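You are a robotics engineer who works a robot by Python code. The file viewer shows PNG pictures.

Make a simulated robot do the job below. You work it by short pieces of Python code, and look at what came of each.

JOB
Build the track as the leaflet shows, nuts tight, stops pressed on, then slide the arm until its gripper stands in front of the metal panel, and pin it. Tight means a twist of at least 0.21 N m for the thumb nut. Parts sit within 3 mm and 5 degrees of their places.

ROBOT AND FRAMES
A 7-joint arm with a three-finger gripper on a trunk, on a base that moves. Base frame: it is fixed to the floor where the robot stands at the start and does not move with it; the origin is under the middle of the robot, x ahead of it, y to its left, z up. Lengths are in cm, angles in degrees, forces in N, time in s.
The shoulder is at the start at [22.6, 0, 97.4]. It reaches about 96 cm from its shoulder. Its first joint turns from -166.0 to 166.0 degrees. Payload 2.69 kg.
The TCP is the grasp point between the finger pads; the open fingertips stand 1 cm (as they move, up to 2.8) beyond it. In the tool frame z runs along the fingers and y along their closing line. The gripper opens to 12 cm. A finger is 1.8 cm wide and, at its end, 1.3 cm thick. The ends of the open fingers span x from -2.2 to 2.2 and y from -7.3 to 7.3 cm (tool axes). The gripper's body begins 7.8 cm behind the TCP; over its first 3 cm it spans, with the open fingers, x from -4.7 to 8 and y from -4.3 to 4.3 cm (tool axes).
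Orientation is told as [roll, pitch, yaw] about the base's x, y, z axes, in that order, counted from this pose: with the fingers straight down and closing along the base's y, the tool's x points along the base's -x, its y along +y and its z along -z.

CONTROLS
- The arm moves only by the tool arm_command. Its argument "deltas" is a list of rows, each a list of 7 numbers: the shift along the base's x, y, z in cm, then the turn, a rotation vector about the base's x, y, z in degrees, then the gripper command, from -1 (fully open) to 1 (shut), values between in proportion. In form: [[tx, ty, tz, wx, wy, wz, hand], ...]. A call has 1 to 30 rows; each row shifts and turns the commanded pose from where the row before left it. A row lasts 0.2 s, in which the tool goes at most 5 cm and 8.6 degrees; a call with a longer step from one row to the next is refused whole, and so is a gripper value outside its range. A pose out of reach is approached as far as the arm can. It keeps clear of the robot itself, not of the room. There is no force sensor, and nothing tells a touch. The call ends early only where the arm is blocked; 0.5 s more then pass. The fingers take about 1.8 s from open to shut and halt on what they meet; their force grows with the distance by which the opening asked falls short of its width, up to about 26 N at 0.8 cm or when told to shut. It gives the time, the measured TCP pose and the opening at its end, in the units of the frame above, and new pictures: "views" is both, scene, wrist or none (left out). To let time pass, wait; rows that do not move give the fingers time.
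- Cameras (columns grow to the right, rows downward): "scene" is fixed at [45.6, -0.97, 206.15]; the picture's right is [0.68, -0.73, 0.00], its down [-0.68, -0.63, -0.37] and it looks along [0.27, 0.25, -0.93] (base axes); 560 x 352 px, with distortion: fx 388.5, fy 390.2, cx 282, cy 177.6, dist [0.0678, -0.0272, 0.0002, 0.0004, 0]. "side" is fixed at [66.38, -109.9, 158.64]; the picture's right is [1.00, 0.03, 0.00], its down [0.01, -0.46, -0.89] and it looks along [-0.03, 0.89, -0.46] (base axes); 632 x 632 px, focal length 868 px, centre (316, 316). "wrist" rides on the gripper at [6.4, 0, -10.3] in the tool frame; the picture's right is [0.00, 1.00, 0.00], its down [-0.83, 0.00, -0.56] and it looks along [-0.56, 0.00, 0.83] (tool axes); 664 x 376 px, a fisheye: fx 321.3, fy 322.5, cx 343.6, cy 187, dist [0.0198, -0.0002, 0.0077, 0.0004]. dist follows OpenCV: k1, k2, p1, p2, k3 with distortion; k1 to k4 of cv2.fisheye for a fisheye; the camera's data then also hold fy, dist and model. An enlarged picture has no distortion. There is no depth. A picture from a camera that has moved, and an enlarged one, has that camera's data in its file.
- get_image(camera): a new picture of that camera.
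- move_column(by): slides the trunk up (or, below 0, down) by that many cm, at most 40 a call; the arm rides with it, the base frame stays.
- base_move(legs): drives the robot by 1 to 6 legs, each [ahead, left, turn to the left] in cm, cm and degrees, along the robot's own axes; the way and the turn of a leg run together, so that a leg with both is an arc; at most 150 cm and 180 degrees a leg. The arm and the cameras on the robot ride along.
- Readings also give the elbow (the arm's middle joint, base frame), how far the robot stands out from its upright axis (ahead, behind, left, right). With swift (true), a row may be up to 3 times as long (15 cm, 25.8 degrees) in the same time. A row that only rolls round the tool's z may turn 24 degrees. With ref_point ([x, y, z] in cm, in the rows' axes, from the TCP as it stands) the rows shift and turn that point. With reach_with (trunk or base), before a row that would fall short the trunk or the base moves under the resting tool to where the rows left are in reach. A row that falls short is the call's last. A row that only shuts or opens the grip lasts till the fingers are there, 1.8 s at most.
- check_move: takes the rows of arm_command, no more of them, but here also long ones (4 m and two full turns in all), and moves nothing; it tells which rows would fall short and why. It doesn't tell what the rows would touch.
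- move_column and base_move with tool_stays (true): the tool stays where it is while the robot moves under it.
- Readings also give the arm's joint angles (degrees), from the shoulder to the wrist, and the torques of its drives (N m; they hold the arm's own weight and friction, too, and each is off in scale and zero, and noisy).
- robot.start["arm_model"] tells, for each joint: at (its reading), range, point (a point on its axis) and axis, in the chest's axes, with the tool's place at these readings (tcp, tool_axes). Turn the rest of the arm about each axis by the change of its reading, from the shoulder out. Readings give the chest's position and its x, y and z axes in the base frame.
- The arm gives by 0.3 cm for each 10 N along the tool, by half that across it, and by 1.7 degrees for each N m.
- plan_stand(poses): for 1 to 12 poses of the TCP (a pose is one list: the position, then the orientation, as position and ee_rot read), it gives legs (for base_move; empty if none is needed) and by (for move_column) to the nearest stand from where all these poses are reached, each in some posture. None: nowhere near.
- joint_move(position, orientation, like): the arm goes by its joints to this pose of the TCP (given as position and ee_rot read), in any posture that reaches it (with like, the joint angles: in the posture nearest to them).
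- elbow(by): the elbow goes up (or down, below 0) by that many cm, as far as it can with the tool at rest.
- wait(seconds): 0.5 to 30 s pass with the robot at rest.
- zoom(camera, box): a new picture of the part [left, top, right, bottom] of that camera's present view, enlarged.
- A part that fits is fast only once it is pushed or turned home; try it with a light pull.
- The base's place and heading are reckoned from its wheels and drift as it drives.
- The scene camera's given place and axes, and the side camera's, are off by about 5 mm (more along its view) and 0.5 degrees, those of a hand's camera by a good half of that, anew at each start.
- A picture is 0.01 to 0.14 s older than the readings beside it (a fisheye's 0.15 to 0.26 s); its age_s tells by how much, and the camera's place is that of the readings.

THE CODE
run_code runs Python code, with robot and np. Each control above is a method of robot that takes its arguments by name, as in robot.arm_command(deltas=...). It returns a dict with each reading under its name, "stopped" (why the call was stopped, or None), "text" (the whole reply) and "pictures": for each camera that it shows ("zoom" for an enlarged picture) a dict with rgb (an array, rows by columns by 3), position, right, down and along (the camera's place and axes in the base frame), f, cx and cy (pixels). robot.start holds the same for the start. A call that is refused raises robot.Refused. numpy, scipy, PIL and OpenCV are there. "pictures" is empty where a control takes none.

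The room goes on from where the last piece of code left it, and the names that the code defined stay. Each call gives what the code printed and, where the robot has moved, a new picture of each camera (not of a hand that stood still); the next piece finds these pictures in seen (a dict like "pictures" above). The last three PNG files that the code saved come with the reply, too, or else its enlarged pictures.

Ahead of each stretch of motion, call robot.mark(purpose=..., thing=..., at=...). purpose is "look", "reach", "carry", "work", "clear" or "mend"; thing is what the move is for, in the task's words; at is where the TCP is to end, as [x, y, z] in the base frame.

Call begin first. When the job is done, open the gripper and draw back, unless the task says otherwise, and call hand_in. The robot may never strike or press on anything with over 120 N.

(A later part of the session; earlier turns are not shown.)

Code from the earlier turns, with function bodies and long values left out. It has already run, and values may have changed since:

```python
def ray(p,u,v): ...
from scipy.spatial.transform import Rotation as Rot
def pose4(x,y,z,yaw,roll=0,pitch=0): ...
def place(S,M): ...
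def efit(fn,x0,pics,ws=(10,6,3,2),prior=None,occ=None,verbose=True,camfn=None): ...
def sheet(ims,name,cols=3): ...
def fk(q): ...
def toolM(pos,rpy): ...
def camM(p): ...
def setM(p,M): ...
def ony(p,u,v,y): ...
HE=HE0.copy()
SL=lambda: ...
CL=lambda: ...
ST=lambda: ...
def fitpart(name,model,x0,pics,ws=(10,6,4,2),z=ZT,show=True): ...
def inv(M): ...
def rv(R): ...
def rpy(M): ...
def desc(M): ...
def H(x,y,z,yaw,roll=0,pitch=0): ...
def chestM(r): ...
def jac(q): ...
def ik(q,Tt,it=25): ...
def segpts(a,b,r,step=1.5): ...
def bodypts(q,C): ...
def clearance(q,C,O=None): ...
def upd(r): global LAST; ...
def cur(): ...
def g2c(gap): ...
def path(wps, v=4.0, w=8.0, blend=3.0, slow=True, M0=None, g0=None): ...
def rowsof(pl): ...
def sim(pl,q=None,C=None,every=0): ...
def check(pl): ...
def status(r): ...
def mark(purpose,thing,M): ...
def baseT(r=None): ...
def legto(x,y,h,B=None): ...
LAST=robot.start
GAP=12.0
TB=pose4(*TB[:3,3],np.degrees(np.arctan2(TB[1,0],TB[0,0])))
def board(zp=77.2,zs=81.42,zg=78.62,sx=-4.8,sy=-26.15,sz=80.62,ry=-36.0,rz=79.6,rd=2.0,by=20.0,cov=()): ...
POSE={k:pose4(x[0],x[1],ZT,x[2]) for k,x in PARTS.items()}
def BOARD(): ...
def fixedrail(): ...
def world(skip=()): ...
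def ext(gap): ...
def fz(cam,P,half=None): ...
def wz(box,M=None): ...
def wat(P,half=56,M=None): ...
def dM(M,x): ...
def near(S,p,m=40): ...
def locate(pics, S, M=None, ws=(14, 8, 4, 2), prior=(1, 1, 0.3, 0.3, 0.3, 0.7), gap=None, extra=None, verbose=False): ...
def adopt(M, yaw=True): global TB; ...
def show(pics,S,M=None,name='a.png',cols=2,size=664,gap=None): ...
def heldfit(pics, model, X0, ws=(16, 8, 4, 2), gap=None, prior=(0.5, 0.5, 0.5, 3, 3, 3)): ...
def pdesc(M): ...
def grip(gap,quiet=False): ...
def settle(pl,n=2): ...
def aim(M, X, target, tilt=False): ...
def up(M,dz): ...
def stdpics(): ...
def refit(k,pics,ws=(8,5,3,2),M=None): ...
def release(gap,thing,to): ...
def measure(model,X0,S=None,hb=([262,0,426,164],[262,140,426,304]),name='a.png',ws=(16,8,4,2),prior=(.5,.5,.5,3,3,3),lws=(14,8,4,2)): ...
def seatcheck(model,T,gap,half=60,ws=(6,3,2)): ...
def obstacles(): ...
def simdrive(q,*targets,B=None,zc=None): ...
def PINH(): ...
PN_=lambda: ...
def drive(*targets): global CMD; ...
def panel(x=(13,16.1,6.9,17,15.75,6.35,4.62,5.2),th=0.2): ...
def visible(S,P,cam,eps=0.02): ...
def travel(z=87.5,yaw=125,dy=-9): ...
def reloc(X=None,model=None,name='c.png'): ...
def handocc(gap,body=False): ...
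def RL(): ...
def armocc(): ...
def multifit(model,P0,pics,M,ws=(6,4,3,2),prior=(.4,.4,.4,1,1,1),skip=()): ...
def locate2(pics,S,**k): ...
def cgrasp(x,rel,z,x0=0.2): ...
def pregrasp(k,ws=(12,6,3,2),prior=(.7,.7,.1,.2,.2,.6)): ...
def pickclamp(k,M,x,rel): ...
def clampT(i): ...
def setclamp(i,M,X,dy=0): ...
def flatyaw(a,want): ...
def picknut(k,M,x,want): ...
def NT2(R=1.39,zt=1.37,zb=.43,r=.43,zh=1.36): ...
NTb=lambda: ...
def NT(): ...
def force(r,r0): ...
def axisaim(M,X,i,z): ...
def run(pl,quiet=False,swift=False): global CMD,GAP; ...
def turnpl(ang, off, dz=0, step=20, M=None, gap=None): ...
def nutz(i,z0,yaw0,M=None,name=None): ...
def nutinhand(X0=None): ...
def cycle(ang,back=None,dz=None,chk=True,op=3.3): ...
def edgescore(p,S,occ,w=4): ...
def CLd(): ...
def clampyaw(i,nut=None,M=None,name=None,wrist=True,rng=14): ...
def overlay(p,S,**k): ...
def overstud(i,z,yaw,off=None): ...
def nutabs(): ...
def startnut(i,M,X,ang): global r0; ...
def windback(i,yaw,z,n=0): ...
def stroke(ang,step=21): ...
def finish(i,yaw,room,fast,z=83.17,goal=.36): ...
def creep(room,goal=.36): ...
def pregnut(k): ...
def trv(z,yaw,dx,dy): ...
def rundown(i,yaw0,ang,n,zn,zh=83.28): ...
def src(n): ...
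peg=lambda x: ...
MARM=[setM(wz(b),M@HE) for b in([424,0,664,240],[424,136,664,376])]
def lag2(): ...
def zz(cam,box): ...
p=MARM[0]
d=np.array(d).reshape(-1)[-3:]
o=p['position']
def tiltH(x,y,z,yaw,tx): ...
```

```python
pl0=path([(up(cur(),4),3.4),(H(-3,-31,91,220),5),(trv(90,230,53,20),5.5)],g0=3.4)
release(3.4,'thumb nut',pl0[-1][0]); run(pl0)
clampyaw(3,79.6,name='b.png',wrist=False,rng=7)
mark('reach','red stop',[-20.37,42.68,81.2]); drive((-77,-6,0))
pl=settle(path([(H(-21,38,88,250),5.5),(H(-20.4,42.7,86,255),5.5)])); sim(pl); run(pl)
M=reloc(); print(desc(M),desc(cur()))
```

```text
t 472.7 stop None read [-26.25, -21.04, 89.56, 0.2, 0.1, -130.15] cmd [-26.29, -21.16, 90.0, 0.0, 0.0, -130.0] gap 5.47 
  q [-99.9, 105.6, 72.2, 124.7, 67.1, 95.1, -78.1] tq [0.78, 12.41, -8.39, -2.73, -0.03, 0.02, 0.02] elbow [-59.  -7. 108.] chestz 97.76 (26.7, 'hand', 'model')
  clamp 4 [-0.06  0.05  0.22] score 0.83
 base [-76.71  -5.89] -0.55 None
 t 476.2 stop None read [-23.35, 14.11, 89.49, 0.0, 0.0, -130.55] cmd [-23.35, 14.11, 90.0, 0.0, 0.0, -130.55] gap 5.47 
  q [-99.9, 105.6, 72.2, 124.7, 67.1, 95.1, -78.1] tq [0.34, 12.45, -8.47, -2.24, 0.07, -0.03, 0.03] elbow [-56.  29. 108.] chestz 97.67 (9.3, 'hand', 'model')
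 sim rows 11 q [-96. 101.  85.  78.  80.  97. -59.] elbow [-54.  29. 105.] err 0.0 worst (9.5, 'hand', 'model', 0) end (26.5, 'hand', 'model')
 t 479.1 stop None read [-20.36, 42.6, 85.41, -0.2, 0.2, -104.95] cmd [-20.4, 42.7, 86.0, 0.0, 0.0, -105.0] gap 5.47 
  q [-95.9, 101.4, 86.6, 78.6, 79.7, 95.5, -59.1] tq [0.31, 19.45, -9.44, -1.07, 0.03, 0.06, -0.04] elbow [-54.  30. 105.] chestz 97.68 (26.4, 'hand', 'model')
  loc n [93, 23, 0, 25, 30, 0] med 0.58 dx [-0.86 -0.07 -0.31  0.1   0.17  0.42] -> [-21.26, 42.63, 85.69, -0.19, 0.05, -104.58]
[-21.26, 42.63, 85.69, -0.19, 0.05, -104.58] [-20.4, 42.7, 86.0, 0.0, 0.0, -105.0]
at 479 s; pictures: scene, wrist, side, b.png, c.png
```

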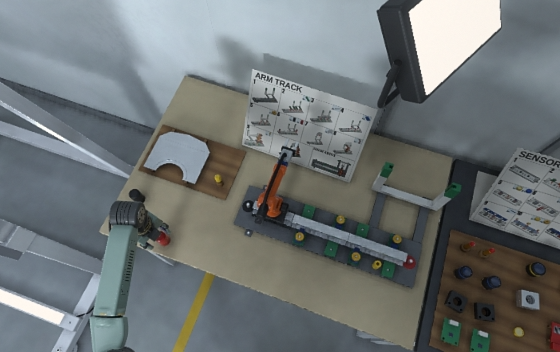

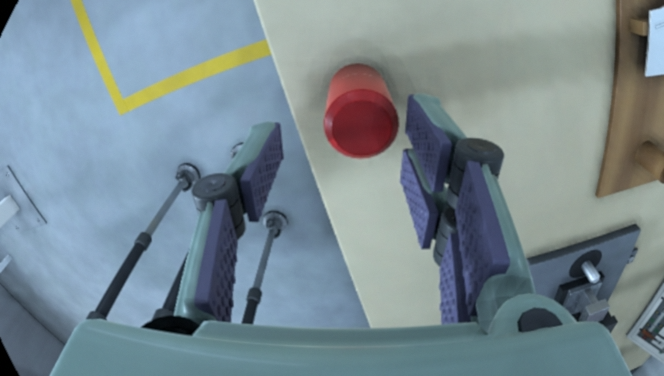

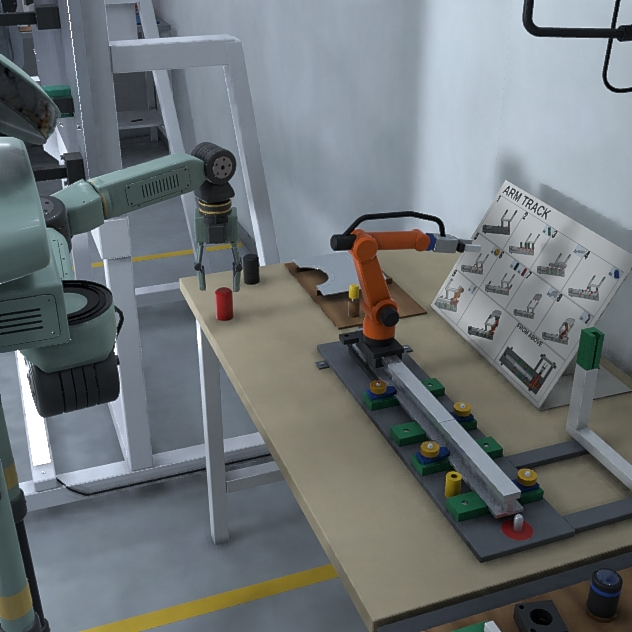

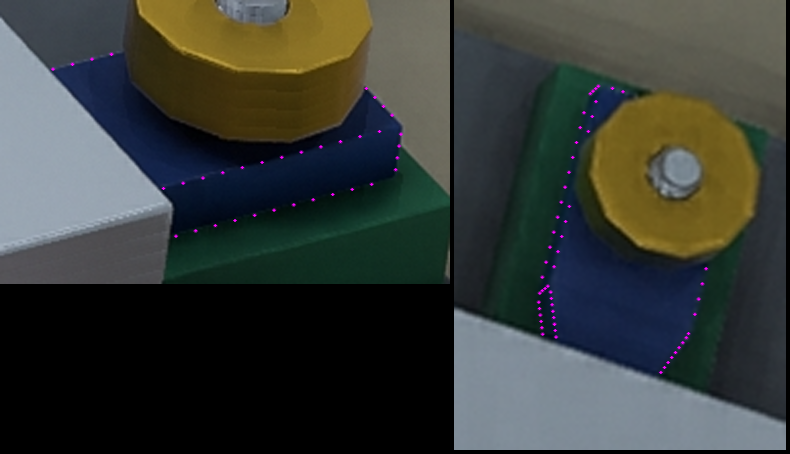

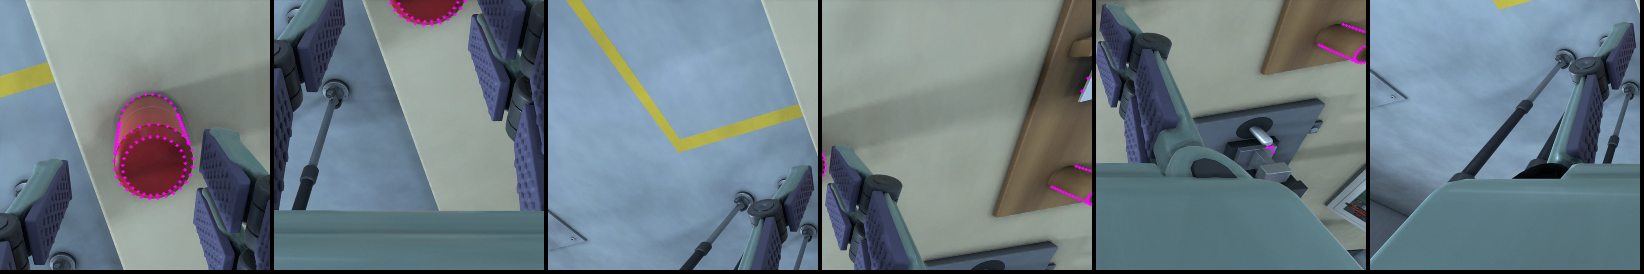

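```python
adopt(M); G=H(-20.37,42.68,81.2,255)
mark('reach','red stop',G); run(path([(up(G,3.9),5.5,.5),(G,5.0,1.0)],blend=1),True)
r=grip(2.4,True); print('gap',r['finger_gap']); assert 3.2<r['finger_gap']<3.7
XS=inv(G)@POSE['red']; PR0=POSE.pop('red')
SB=([232,10,456,234],[232,100,456,324])
pl=settle(path([(up(G,4),None),(H(-21,10,88,260),None),(H(-15,-18,90,270),None),(H(-1,-37.5,89,270),None),(H(0,-36.6,87,270),None)])); sim(pl)
mark('carry','red stop',[0,-36,82.4]); run(pl)
hp=[wz(b) for b in SB]; X=heldfit(hp,ST,XS,ws=(20,10,5,3,2),prior=(.5,.5,.5,3,3,.01)); print(pdesc(XS),pdesc(X))
M=reloc(X,ST); print(desc(M),desc(cur()),pdesc(M@X))
sheet([overlay(setM(p,HE),place(ST(),X),crop=False,size=500) for p in hp]+[overlay(fz('side',(M@X)[:3,3],60),place(ST(),M@X)+world(),crop=False,size=500)],'a.png',3)
```

```text
gap 3.54
 sim rows 27 q [  -5.  113.  103.   68.   63.   87. -150.] elbow [-21.  -7. 111.] err 0.01 worst (6.8, 'hand', 'model', 10) end (14.6, 'elbow', 'model')
 t 487.4 stop None read [0.07, -36.64, 86.57, 0.0, 0.1, -89.82] cmd [0.0, -36.6, 87.0, 0.0, 0.0, -90.0] gap 3.54 
  q [-5.6, 106.7, 94.4, 68.1, 72.9, 92.4, -152.4] tq [-0.35, 20.63, -8.97, -1.56, 0.04, -0.06, 0.03] elbow [-20.  -7. 107.] chestz 97.82 (12.6, 'elbow', 'model')
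  n [88, 81] med 0.37 x [0.037, 0.009, -0.011, -0.327, -0.322, 0.0]
[-0.01, -0.0, 5.2, 180.0, 0.0, 81.26] [0.03, 0.01, 5.19, 179.63, 0.27, 81.26]
  loc n [159, 0, 72, 162, 0, 0] med 0.53 dx [-0.03 -0.19  0.11  0.09  0.06  0.06] -> [-0.03, -36.79, 87.11, -0.06, 0.09, -89.94]
[-0.03, -36.79, 87.11, -0.06, 0.09, -89.94] [0.0, -36.6, 87.0, 0.0, 0.0, -90.0] [-0.03, -36.75, 81.93, -0.27, -0.23, 8.8]
at 487 s; pictures: scene, wrist, side, c.png, a.png
```

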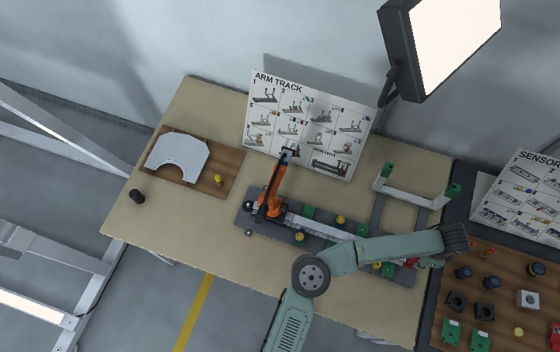

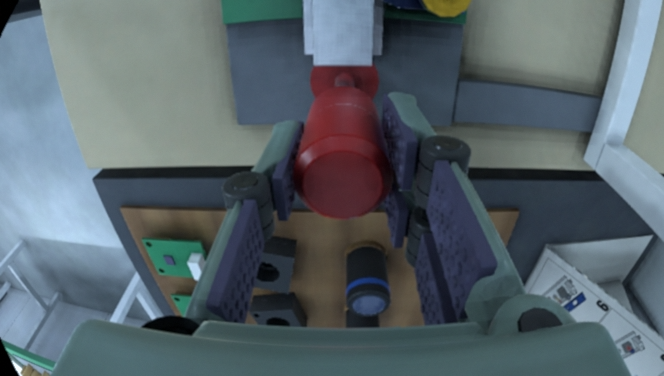

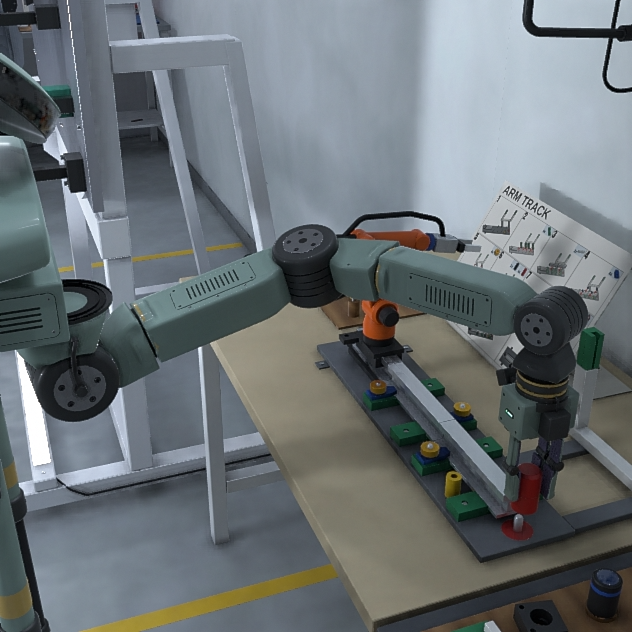

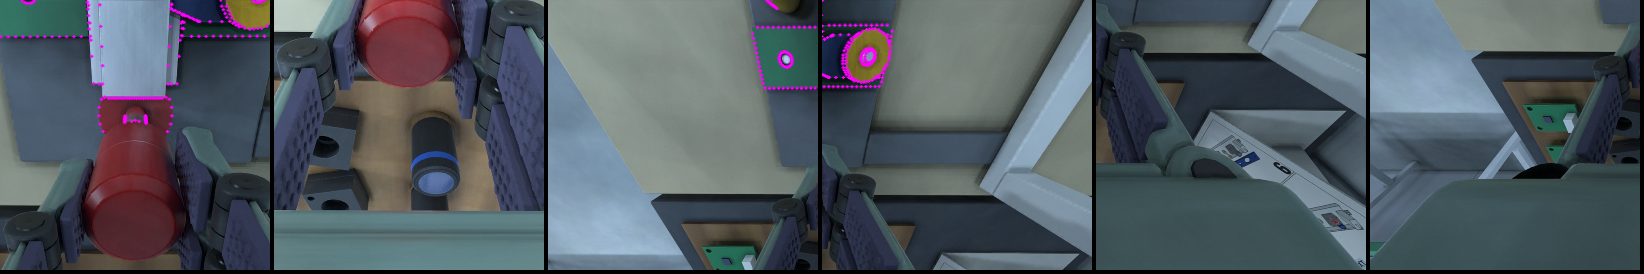

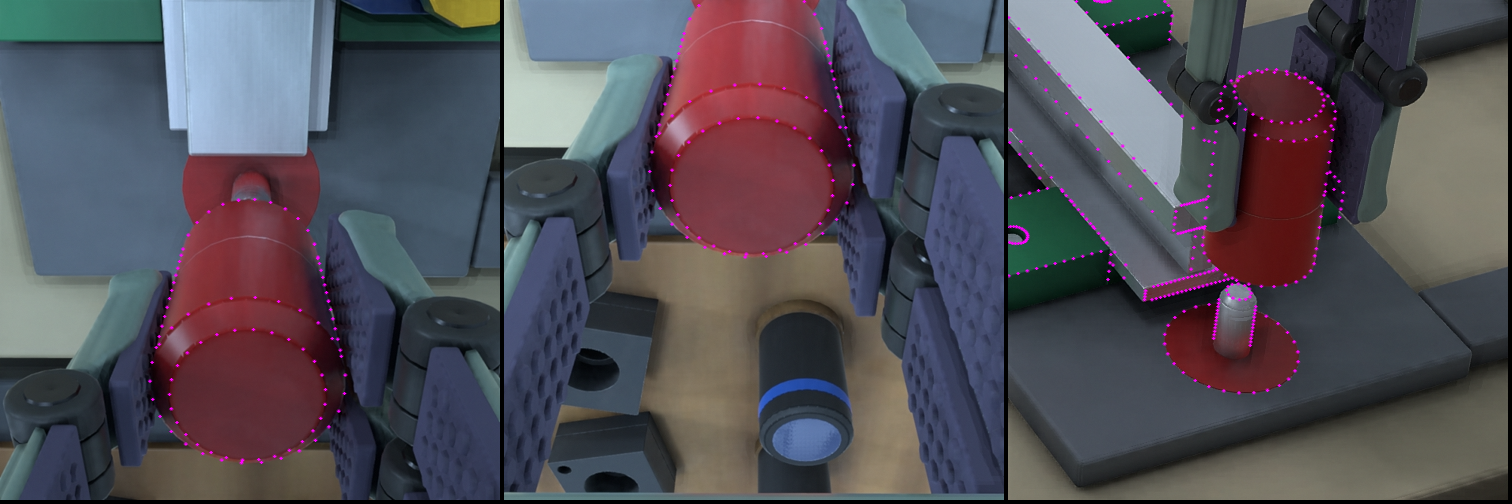

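```python
adopt(M); G=cur().copy(); G[:3,3]+=np.array([0,-36.02,79.95])-(M@X)[:3,3]
mark('carry','red stop',up(G,-2.75)); r0=run(settle(path([(up(G,.7),None,.5),(G,None,.5)],blend=1)))
M,X,hp,sd=measure(ST,X,hb=SB,prior=(.3,.3,.3,2,2,.01))
P,occ=multifit(ST,M@X,[sd],M,prior=(.2,.02,.2,.1,.1,.01))
sheet([overlay(sd,place(ST(),M@X)+world(),crop=False,size=660)],'b.png',1)
```

```text
t 488.9 stop None read [0.01, -36.12, 84.65, -0.1, 0.1, -89.76] cmd [-0.0, -36.06, 85.14, 0.0, 0.0, -89.94] gap 3.54 
  q [-7.0, 105.4, 95.2, 70.2, 73.8, 90.6, -152.8] tq [0.05, 20.52, -9.31, -1.55, 0.1, 0.01, -0.01] elbow [-20.  -6. 107.] chestz 97.82 (11.9, 'elbow', 'model')
  n [84, 82] med 0.29 x [0.021, 0.003, -0.006, -0.028, 0.191, -0.0]
  held [0.05, 0.01, 5.18, 179.82, 0.33, 81.26]
  loc n [98, 178, 0, 0, 30] med 0.59 dx [ 0.08  0.11 -0.13  0.03  0.05  0.03] -> [0.08, -35.95, 85.01, -0.05, 0.03, -89.91]
  part [0.09, -35.9, 79.83, -0.15, -0.29, 8.83]
  n [64] med 0.41 x [0.057, -0.002, -0.089, -0.046, 0.347, -0.0]
   -> [0.15, -35.9, 79.74, -0.14, 0.06, 8.83]
at 489 s; pictures: scene, wrist, side, a.png, b.png
```

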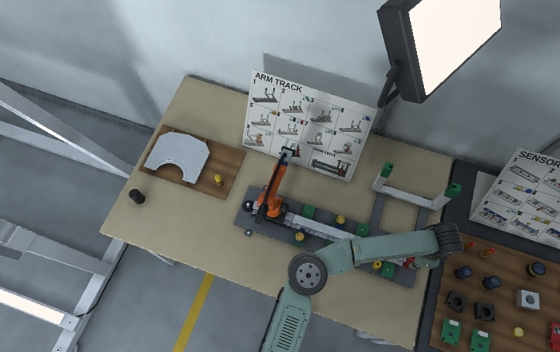

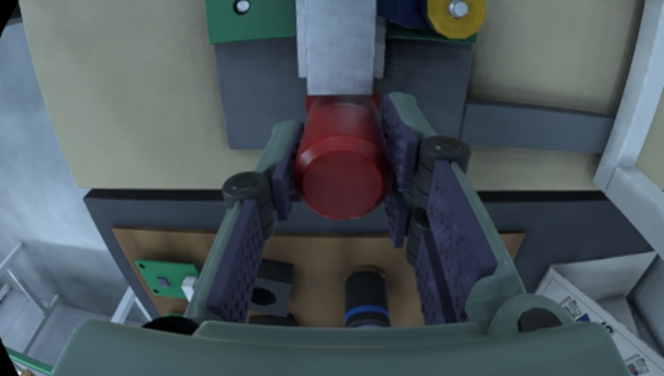

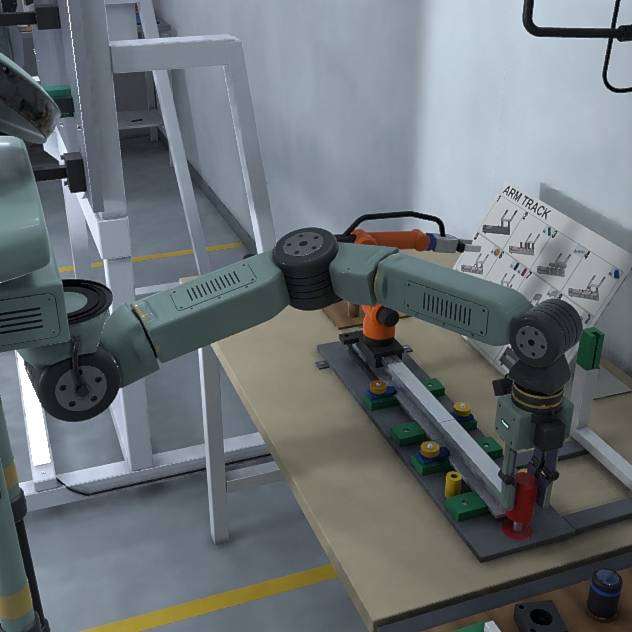

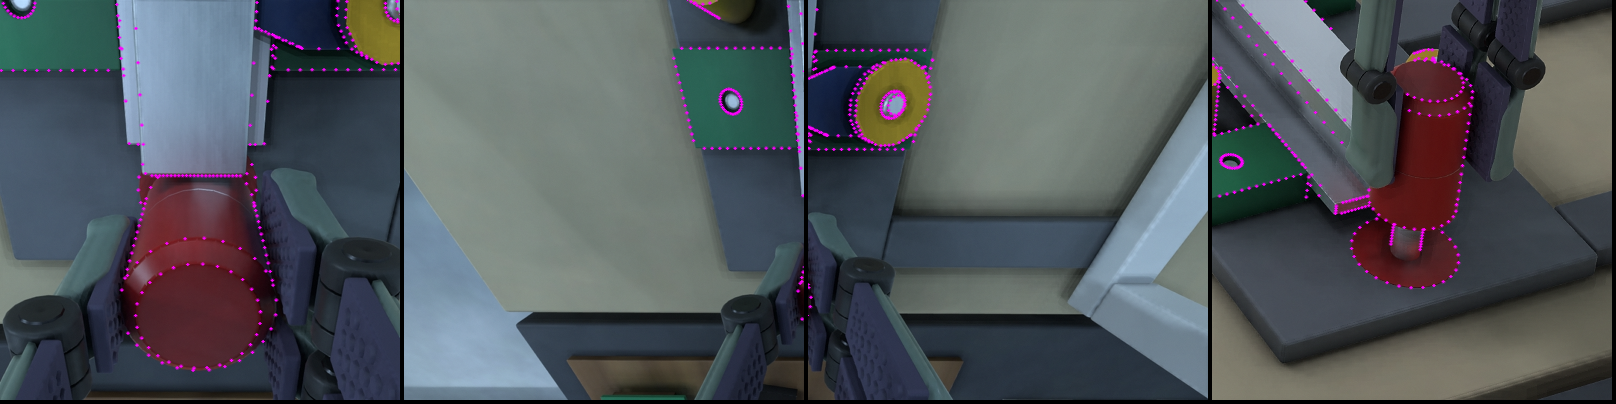

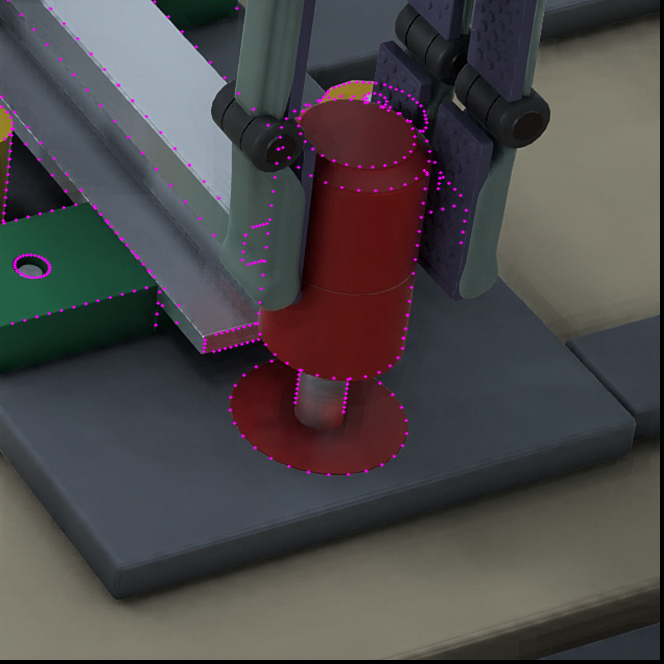

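```python
adopt(M,yaw=False); G=cur().copy(); G[:3,3]+=np.array([0,-36.0,77.2])-np.array([.11,-35.91,79.8]); GS=G.copy()
def stopz(x,y,z0,name=None,cams=('side',)):
    c=[x,y,z0+2.5]; pics=[fz(k,c,45 if k=='side' else 25) for k in cams]; occ=place(handocc(LAST['finger_gap']),cur())+[dict(s,occ=1) for s in world()]+armocc()
    fn=lambda v: place(ST(),pose4(v[0],y,v[1],0)); v=efit(fn,[x,z0],pics,ws=(14,8,4,2),occ=occ,prior=[.3,.6],verbose=False)
    if name: sheet([overlay(p,fn(v),crop=False,size=600,occ=occ) for p in pics],name,len(pics))
    return v.round(2)
def handz(r): return round((TB@toolM(r['position'],r['ee_rot']))[2,3],2)
mark('work','red stop',G)
r=run(settle(path([(up(G,2.5),None,.2),(up(G,1.0),None,.25)],blend=.3),1),True); print(force(r,r0),handz(r),cur()[2,3].round(2),stopz(0,-36,78.2,'a.png'))
```

```text
[-0.3  0.8  1. ] 82.89 83.41 [ 0.06 78.29]
at 491 s; pictures: scene, wrist, side, a.png
```

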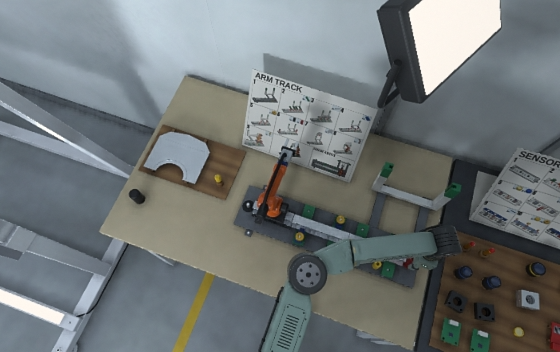

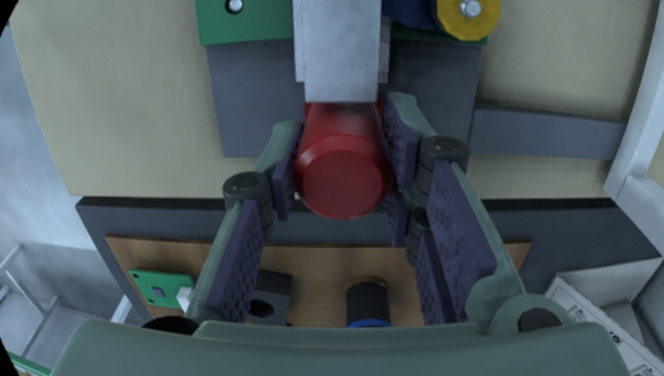

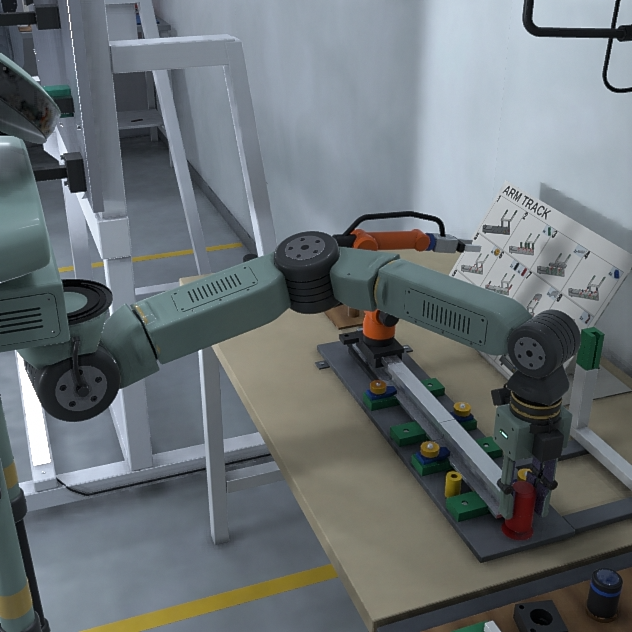

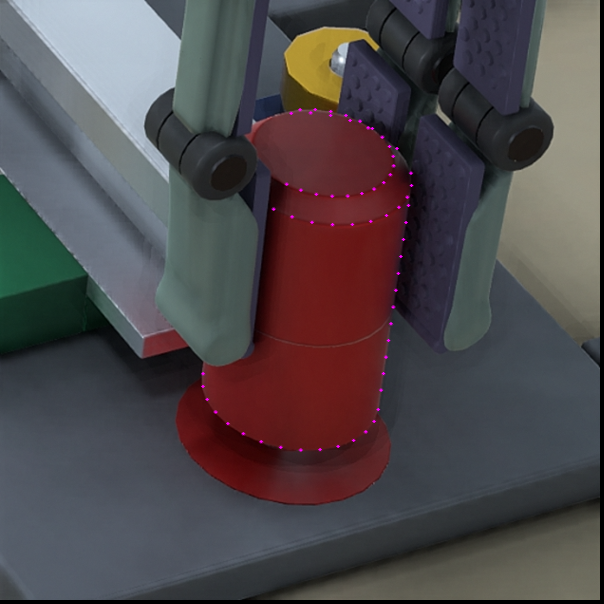

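```python
for dz in(-0.05,-0.65):
    r=run(settle(path([(up(G,dz),None,.25)]),1),True); print(dz,force(r,r0),handz(r),cur()[2,3].round(2),stopz(0,-36,77.3,'a.png'),r['finger_gap'])
hp=[wz(b) for b in SB]; X2=heldfit(hp,ST,X,ws=(20,10,5,3,2),prior=(.3,.3,.5,2,2,.01)); print(pdesc(X2))
```

```text
-0.05 [-0.1  0.4  3.6] 82.03 82.36 [-0.03 77.37] 3.54
-0.65 [ 0.6  0.7 11.9] 81.92 81.76 [ 0.03 77.24] 3.54
  n [74, 77] med 0.33 x [0.01, -0.002, -0.003, 0.091, 0.076, 0.0]
[0.06, 0.01, 5.18, 179.91, 0.25, 81.26]
at 493 s; pictures: scene, wrist, side, a.png
```

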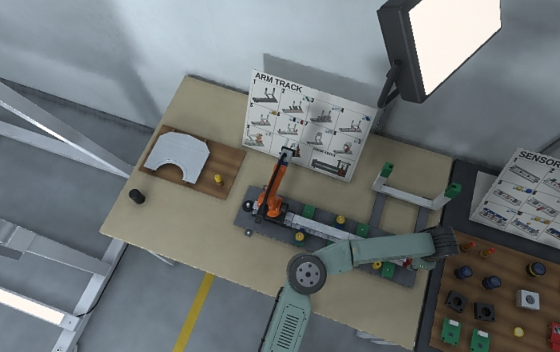

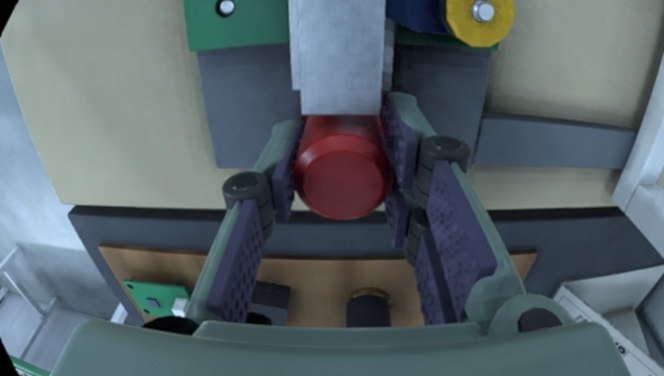

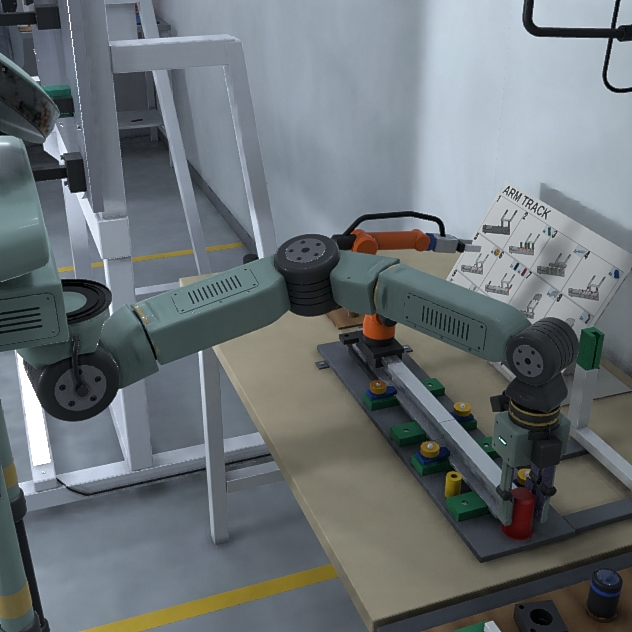

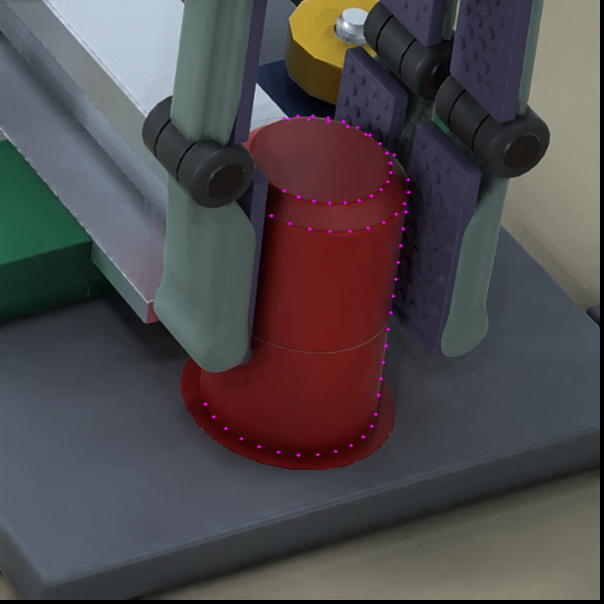

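```python
r=run(settle(path([(up(G,-1.1),None,.25)]),1),True); print(force(r,r0),handz(r),cur()[2,3].round(2),stopz(0,-36,77.25),r['finger_gap'])
r=run(settle(path([(up(G,.28),None,.2)]),2),True); print('pull',force(r,r0),handz(r),cur()[2,3].round(2),stopz(0,-36,77.35,'a.png'),r['finger_gap'])
hp=[wz(b) for b in SB]; X2=heldfit(hp,ST,X,ws=(20,10,5,3,2),prior=(.3,.3,.5,2,2,.01)); print(pdesc(X2))
```

```text
[-0.1  1.4 18.7] 81.91 81.31 [ 0.04 77.24] 3.54
pull [ 1.6 -0.3  0.6] 82.11 82.69 [-0.02 77.62] 3.54
  n [79, 79] med 0.33 x [0.015, -0.018, -0.018, 0.414, 0.115, 0.0]
[0.07, -0.01, 5.17, 179.99, -0.06, 81.26]
at 498 s; pictures: scene, wrist, side, a.png
```

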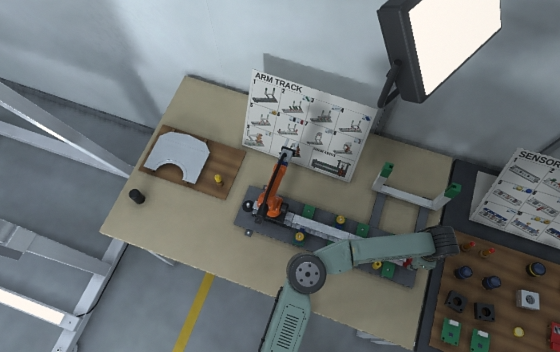

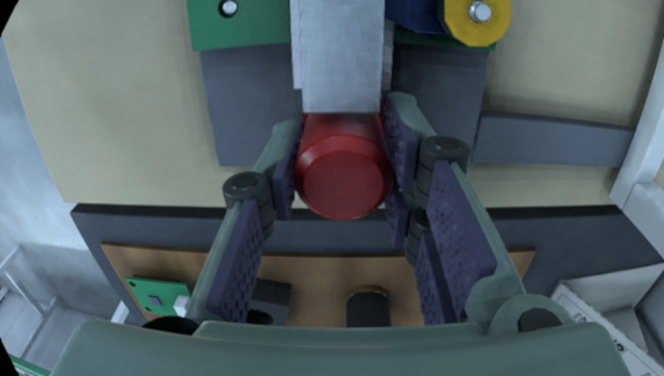

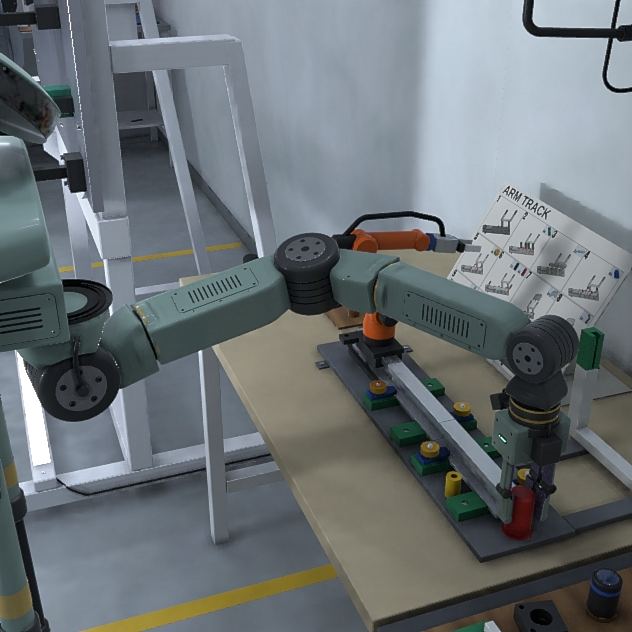

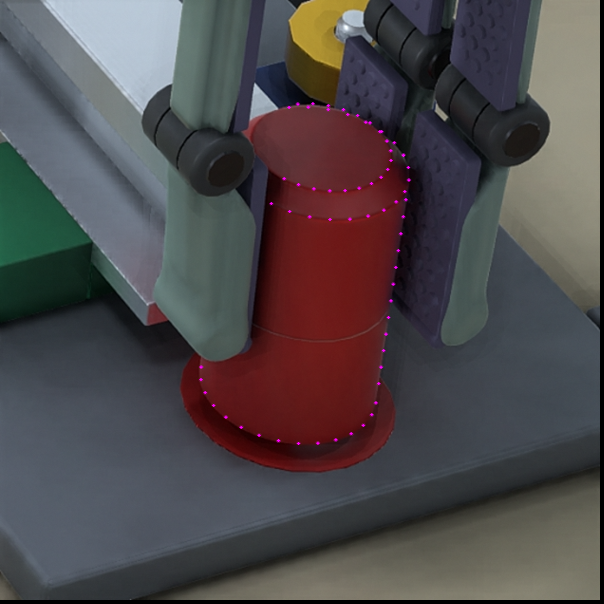

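```python
mark('mend','red stop',G)
def sz():
    p=fz('side',[0,-36,79.7],32); occ=place(handocc(LAST['finger_gap']),cur())+[dict(s,occ=1) for s in world()]
    z0=max(77.24,cur()[2,3]-5.1); fn=lambda v: place(ST(),pose4(v[0],-36,v[1],0)); return efit(fn,[0,z0],[p],ws=(14,8,4,2),occ=occ,prior=[.3,.6],verbose=False).round(3)
r=run(settle(path([(up(G,2.7),None,.5),(up(G,.4),None,.35)],blend=.1),1),True); print(.4,force(r,r0),handz(r),sz())
for dz in(.15,-.1,-.35,-.7,-1.5):
    r=run(settle(path([(up(G,dz),None,.25)]),1),True); print(dz,force(r,r0),handz(r),cur()[2,3].round(2),sz(),r['finger_gap'])
hp=[wz(b) for b in SB]; X2=heldfit(hp,ST,X,ws=(20,10,5,3,2),prior=(.3,.3,.5,2,2,.01)); print(pdesc(X2)); stopz(0,-36,77.25,'a.png')
```

```text
0.4 [ 0.2  0.4 -0.2] 82.29 [-0.01 77.71]
0.15 [0.2 0.1 0.2] 82.07 82.56 [ 0.01 77.51] 3.54
-0.1 [-0.   0.4  3.8] 81.91 82.31 [ 0.01 77.36] 3.54
-0.35 [ 0.7 -0.2  5.2] 81.87 82.06 [ 0.04 77.23] 3.54
-0.7 [2.3 0.9 9.6] 81.87 81.71 [ 0.04 77.23] 3.54
-1.5 [-0.5  2.  24.7] 81.83 80.91 [ 0.04 77.24] 3.54
  n [75, 76] med 0.35 x [0.024, -0.032, -0.053, 0.675, 0.311, 0.0]
[0.08, -0.02, 5.13, -179.77, -0.29, 81.26]
at 506 s; pictures: scene, wrist, side, a.png
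```

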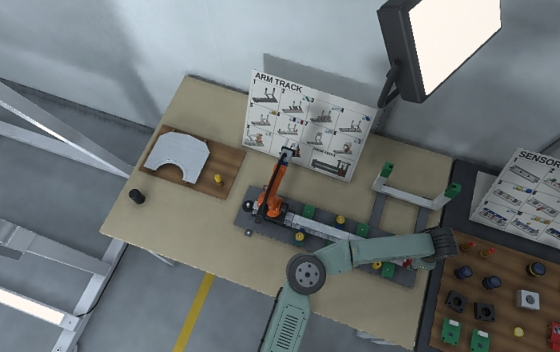

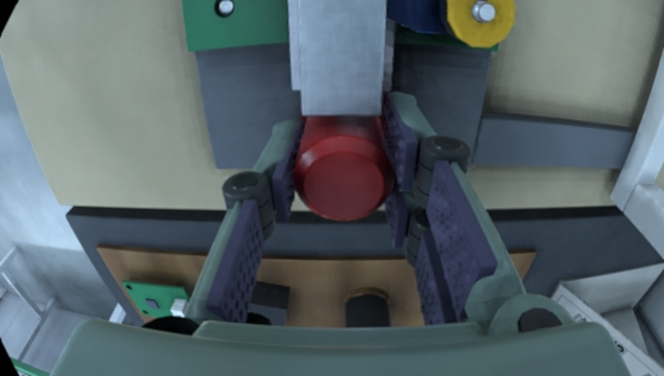

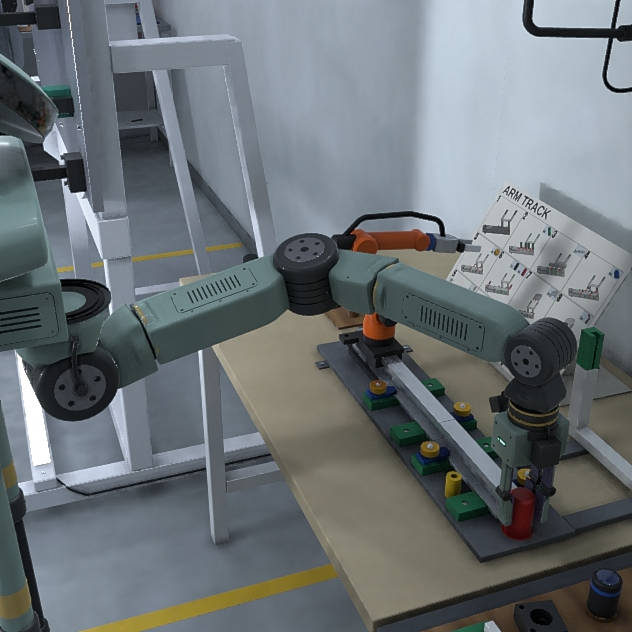

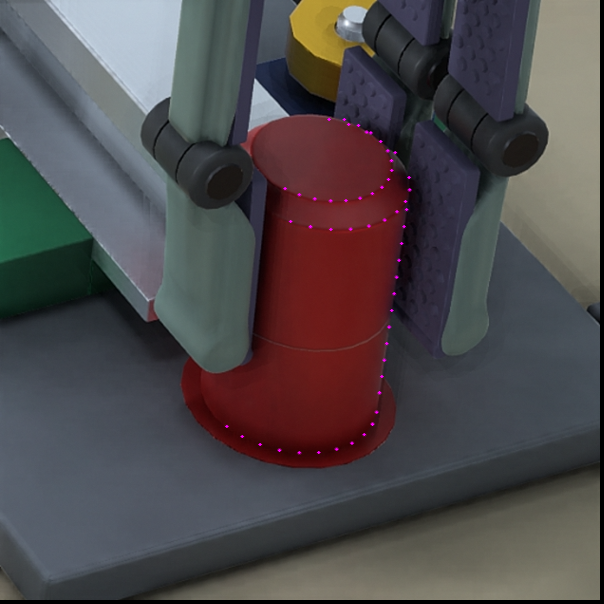

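```python
mark('work','red stop',G)
for dz in(-.15,.0):
    r=run(settle(path([(up(G,dz),None,.2)]),2),True); print(dz,force(r,r0),handz(r),cur()[2,3].round(2),sz(),r['finger_gap'],r['joint torques'])
print(r0['joint torques'])
```

```text
-0.15 [-0.9  0.1  1. ] 81.83 82.26 [ 0.04 77.23] 3.54 [-0.51, 20.17, -8.98, -1.4, 0.22, -0.19, 0.03]
0.0 [-0.4 -0.1 -4.3] 81.83 82.41 [ 0.04 77.23] 3.54 [-0.18, 22.5, -10.88, -3.04, 0.09, 0.0, 0.12]
[0.05, 20.52, -9.31, -1.55, 0.1, 0.01, -0.01]
at 509 s; pictures: scene, wrist, side, 1147_zoom.png, 1149_zoom.png
```

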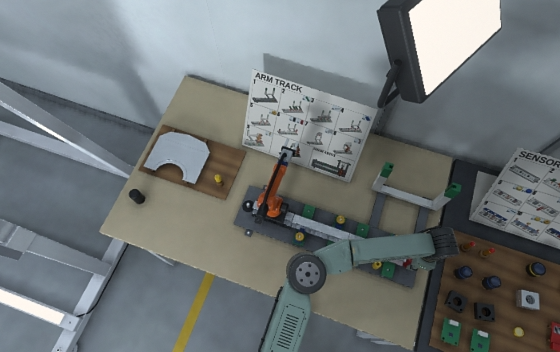

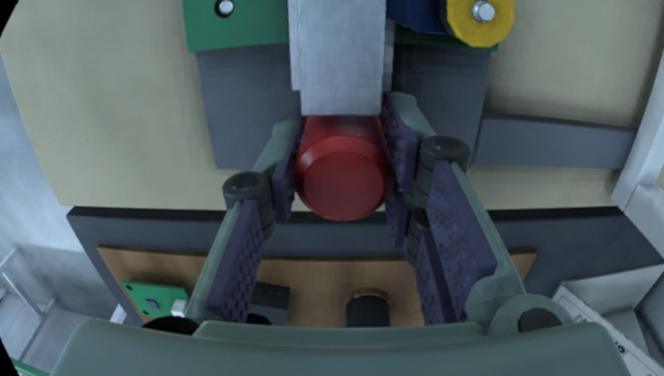

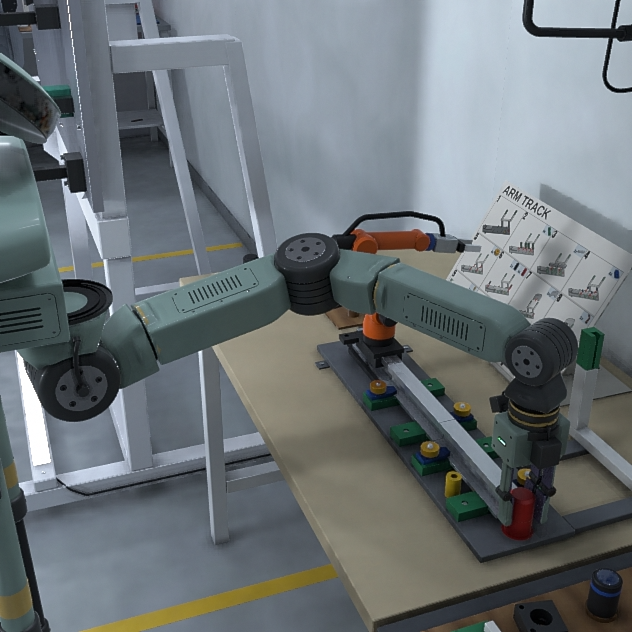

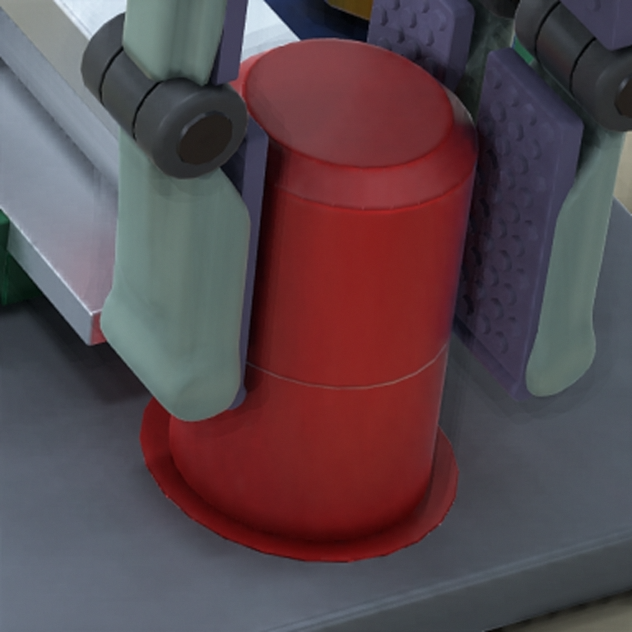

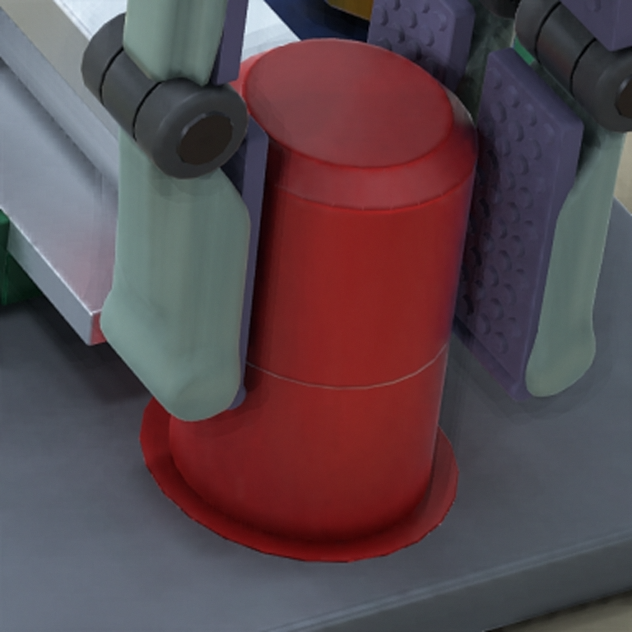

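```python
POSE['red']=pose4(0,-36,77.2,0)
pl=path([(up(G,6),5.5),(trv(92,260,53,6),5.5)],M0=up(G,-.2),g0=5.0); q=sim(pl); simdrive(q,(-74,14,0),(-62,26,0))
mark('clear','red stop',pl[-1][0]); run([(up(G,-.2),GAP),(up(G,-.2),5.0)],True); run(pl)
print(stopz(0,-36,77.25,'b.png'))
mark('reach','black stop',[-10.08,57.44,81.2]); drive((-74,14,0),(-62,26,0))
pl=settle(path([(tiltH(-10.08,56.5,87.5,270,-10),5.5),(tiltH(-10.08,57.44,86.2,270,-10),5.5)])); sim(pl); run(pl)
M=reloc(); print(desc(M),desc(cur()))
```

```text
sim rows 14 q [ -82.  105.   63.  132.   61.   99. -136.] elbow [-46.  27. 108.] err 0.0 worst (8.9, 'elbow', 'model', 4) end (11.6, 'hand', 'model')
 drive worst (8.3, 'hand', 'model', array([-72.,  16.,   0.])) hand [-9.29, 32.04, 92.0, 0.0, 0.0, -99.94]
 t 513.5 stop None read [-24.24, -0.52, 91.37, 0.0, -0.2, -100.06] cmd [-24.19, -0.51, 92.0, 0.0, 0.0, -100.0] gap 5.53 
  q [-81.3, 103.5, 62.8, 132.3, 61.3, 99.8, -136.8] tq [1.06, 11.49, -7.01, -3.09, 0.03, 0.05, -0.01] elbow [-46.  27. 107.] chestz 97.65 (11.6, 'hand', 'model')
[ 0.04 77.23]
 base [-61.69  26.1 ] -0.36 None
 t 517.2 stop None read [-9.11, 31.96, 91.51, -0.1, -0.1, -100.16] cmd [-9.11, 31.96, 92.0, 0.0, 0.0, -100.16] gap 5.53 
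  q [-81.2, 103.6, 62.8, 132.1, 61.2, 99.9, -136.8] tq [0.29, 11.27, -7.08, -3.25, 0.0, -0.03, -0.02] elbow [-31.  60. 107.] chestz 97.55 (13.4, 'hand', 'model')
 sim rows 11 q [-103.   88.   70.  109.   75.  109. -100.] elbow [-44.  62.  97.] err 0.0 worst (14.8, 'hand', 'model', 0) end (15.1, 'fore', 'rack')
 t 519.4 stop None read [-10.01, 57.57, 85.69, -0.3, -9.9, -89.96] cmd [-10.08, 57.44, 86.2, 0.0, -10.0, -90.0] gap 5.53 
  q [-105.8, 97.4, 78.1, 109.2, 69.0, 98.0, -96.6] tq [-0.08, 14.7, -9.98, -0.79, -0.16, -0.09, -0.08] elbow [-46.  61. 103.] chestz 97.83 (15.6, 'fore', 'rack')
  loc n [93, 16, 0, 49, 41, 0] med 0.52 dx [-0.01  0.32  0.07  0.04  0.09 -0.05] -> [-10.09, 57.76, 86.27, -0.1, -9.96, -90.03]
[-10.09, 57.76, 86.27, -0.1, -9.96, -90.03] [-10.08, 57.44, 86.2, 0.0, -10.0, -90.0]
at 519 s; pictures: scene, wrist, side, b.png, c.png
```

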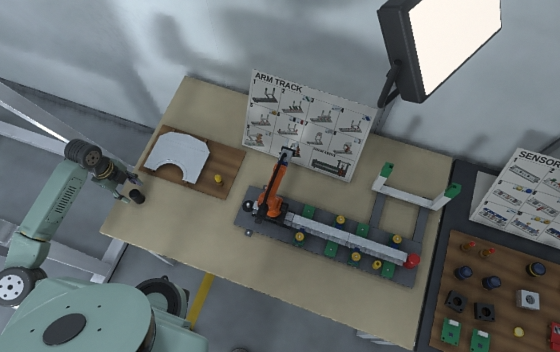

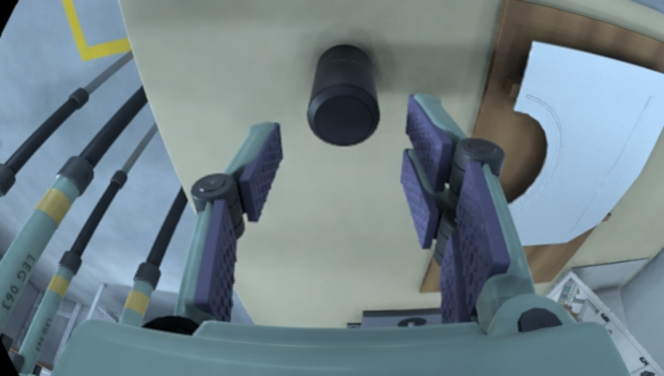

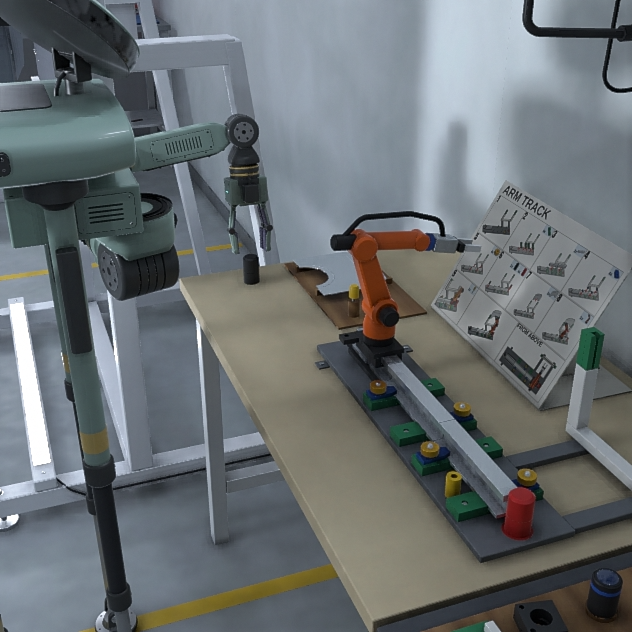

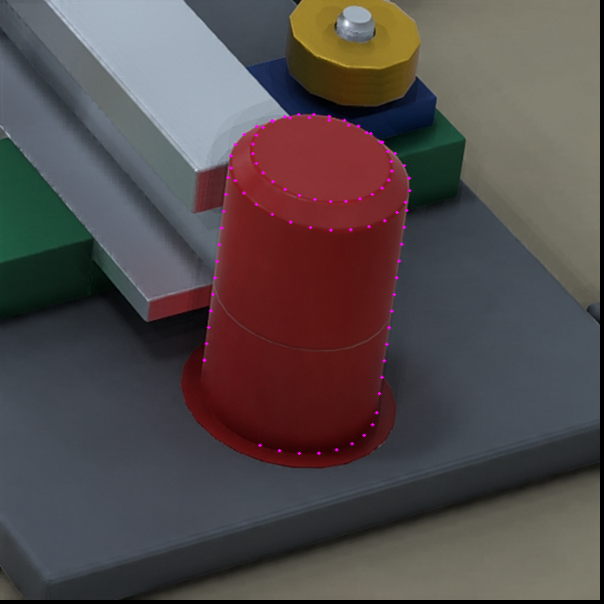

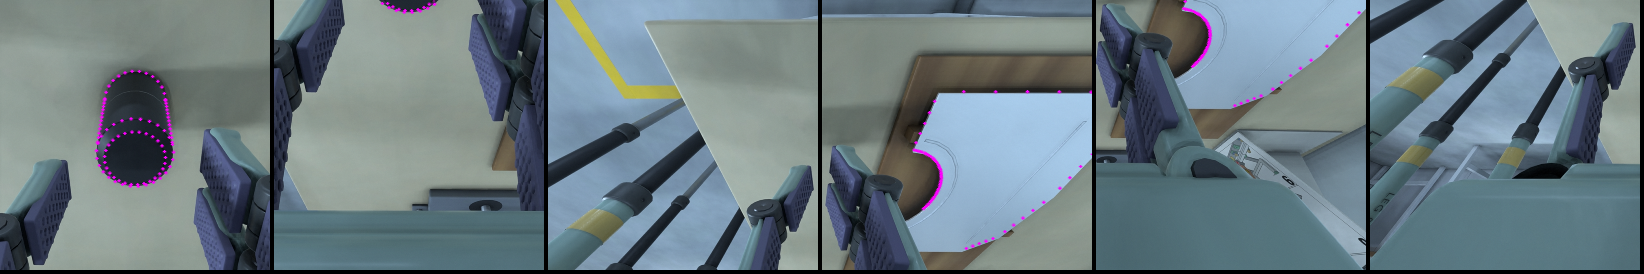

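```python
adopt(M); PAN2=[setM(wz(b),M@HE) for b in([464,0,664,200],[464,100,664,300])]
G=tiltH(-10.08,57.6,81.2,270,-10)
mark('reach','black stop',G); run(path([(up(G,3.9),5.5,.5),(G,5.0,1.0)],blend=1),True)
r=grip(2.4,True); print('gap',r['finger_gap']); assert 3.2<r['finger_gap']<3.7
XS=inv(G)@POSE['black']; PB0=POSE.pop('black')
pl=settle(path([(up(G,5),None),(tiltH(-6,36,89,270,-10),None),(tiltH(-0.5,24,88,270,-10),None),(tiltH(0,21.6,87,270,-10),None,.7)])); sim(pl)
mark('carry','black stop',[0,20.4,82.4]); run(pl)
hp=[wz(b) for b in SB]; X=heldfit(hp,ST,XS,ws=(20,10,5,3,2),prior=(.5,.5,.5,3,3,.01)); print(pdesc(XS),pdesc(X))
M=reloc(X,ST); print(desc(M),desc(cur()),pdesc(M@X))
sheet([overlay(setM(p,HE),place(ST(),X),crop=False,size=500) for p in hp]+[overlay(fz('side',(M@X)[:3,3],60),place(ST(),M@X)+world(),crop=False,size=500)],'a.png',3)
```

```text
gap 3.52
 sim rows 18 q [ -64.  111.   81.  122.   62.   78. -148.] elbow [-21.  55. 111.] err 0.01 worst (5.2, 'hand', 'model', 15) end (5.2, 'hand', 'model')
 t 525.6 stop None read [-0.03, 21.72, 86.55, 0.0, -10.1, -90.01] cmd [0.0, 21.6, 87.0, -0.0, -10.0, -90.0] gap 3.52 
  q [-63.7, 110.2, 80.7, 121.5, 62.7, 78.5, -148.4] tq [-0.11, 11.75, -9.57, -2.75, -0.12, -0.31, -0.04] elbow [-21.  55. 110.] chestz 97.5 (5.0, 'hand', 'model')
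  n [85, 76] med 0.41 x [-0.006, 0.019, 0.004, -0.369, -0.119, 0.0]
[0.74, -0.0, 5.15, -170.08, -1.31, 97.43] [0.74, 0.02, 5.15, -170.16, -0.92, 97.43]
  loc n [0, 0, 0, 0, 0, 0] med nan dx [0. 0. 0. 0. 0. 0.] -> [0.0, 21.6, 87.0, -0.0, -10.0, -90.0]
[0.0, 21.6, 87.0, -0.0, -10.0, -90.0] [0.0, 21.6, 87.0, -0.0, -10.0, -90.0] [0.02, 21.43, 81.8, -0.07, -0.38, -7.48]
at 526 s; pictures: scene, wrist, side, c.png, a.png
```

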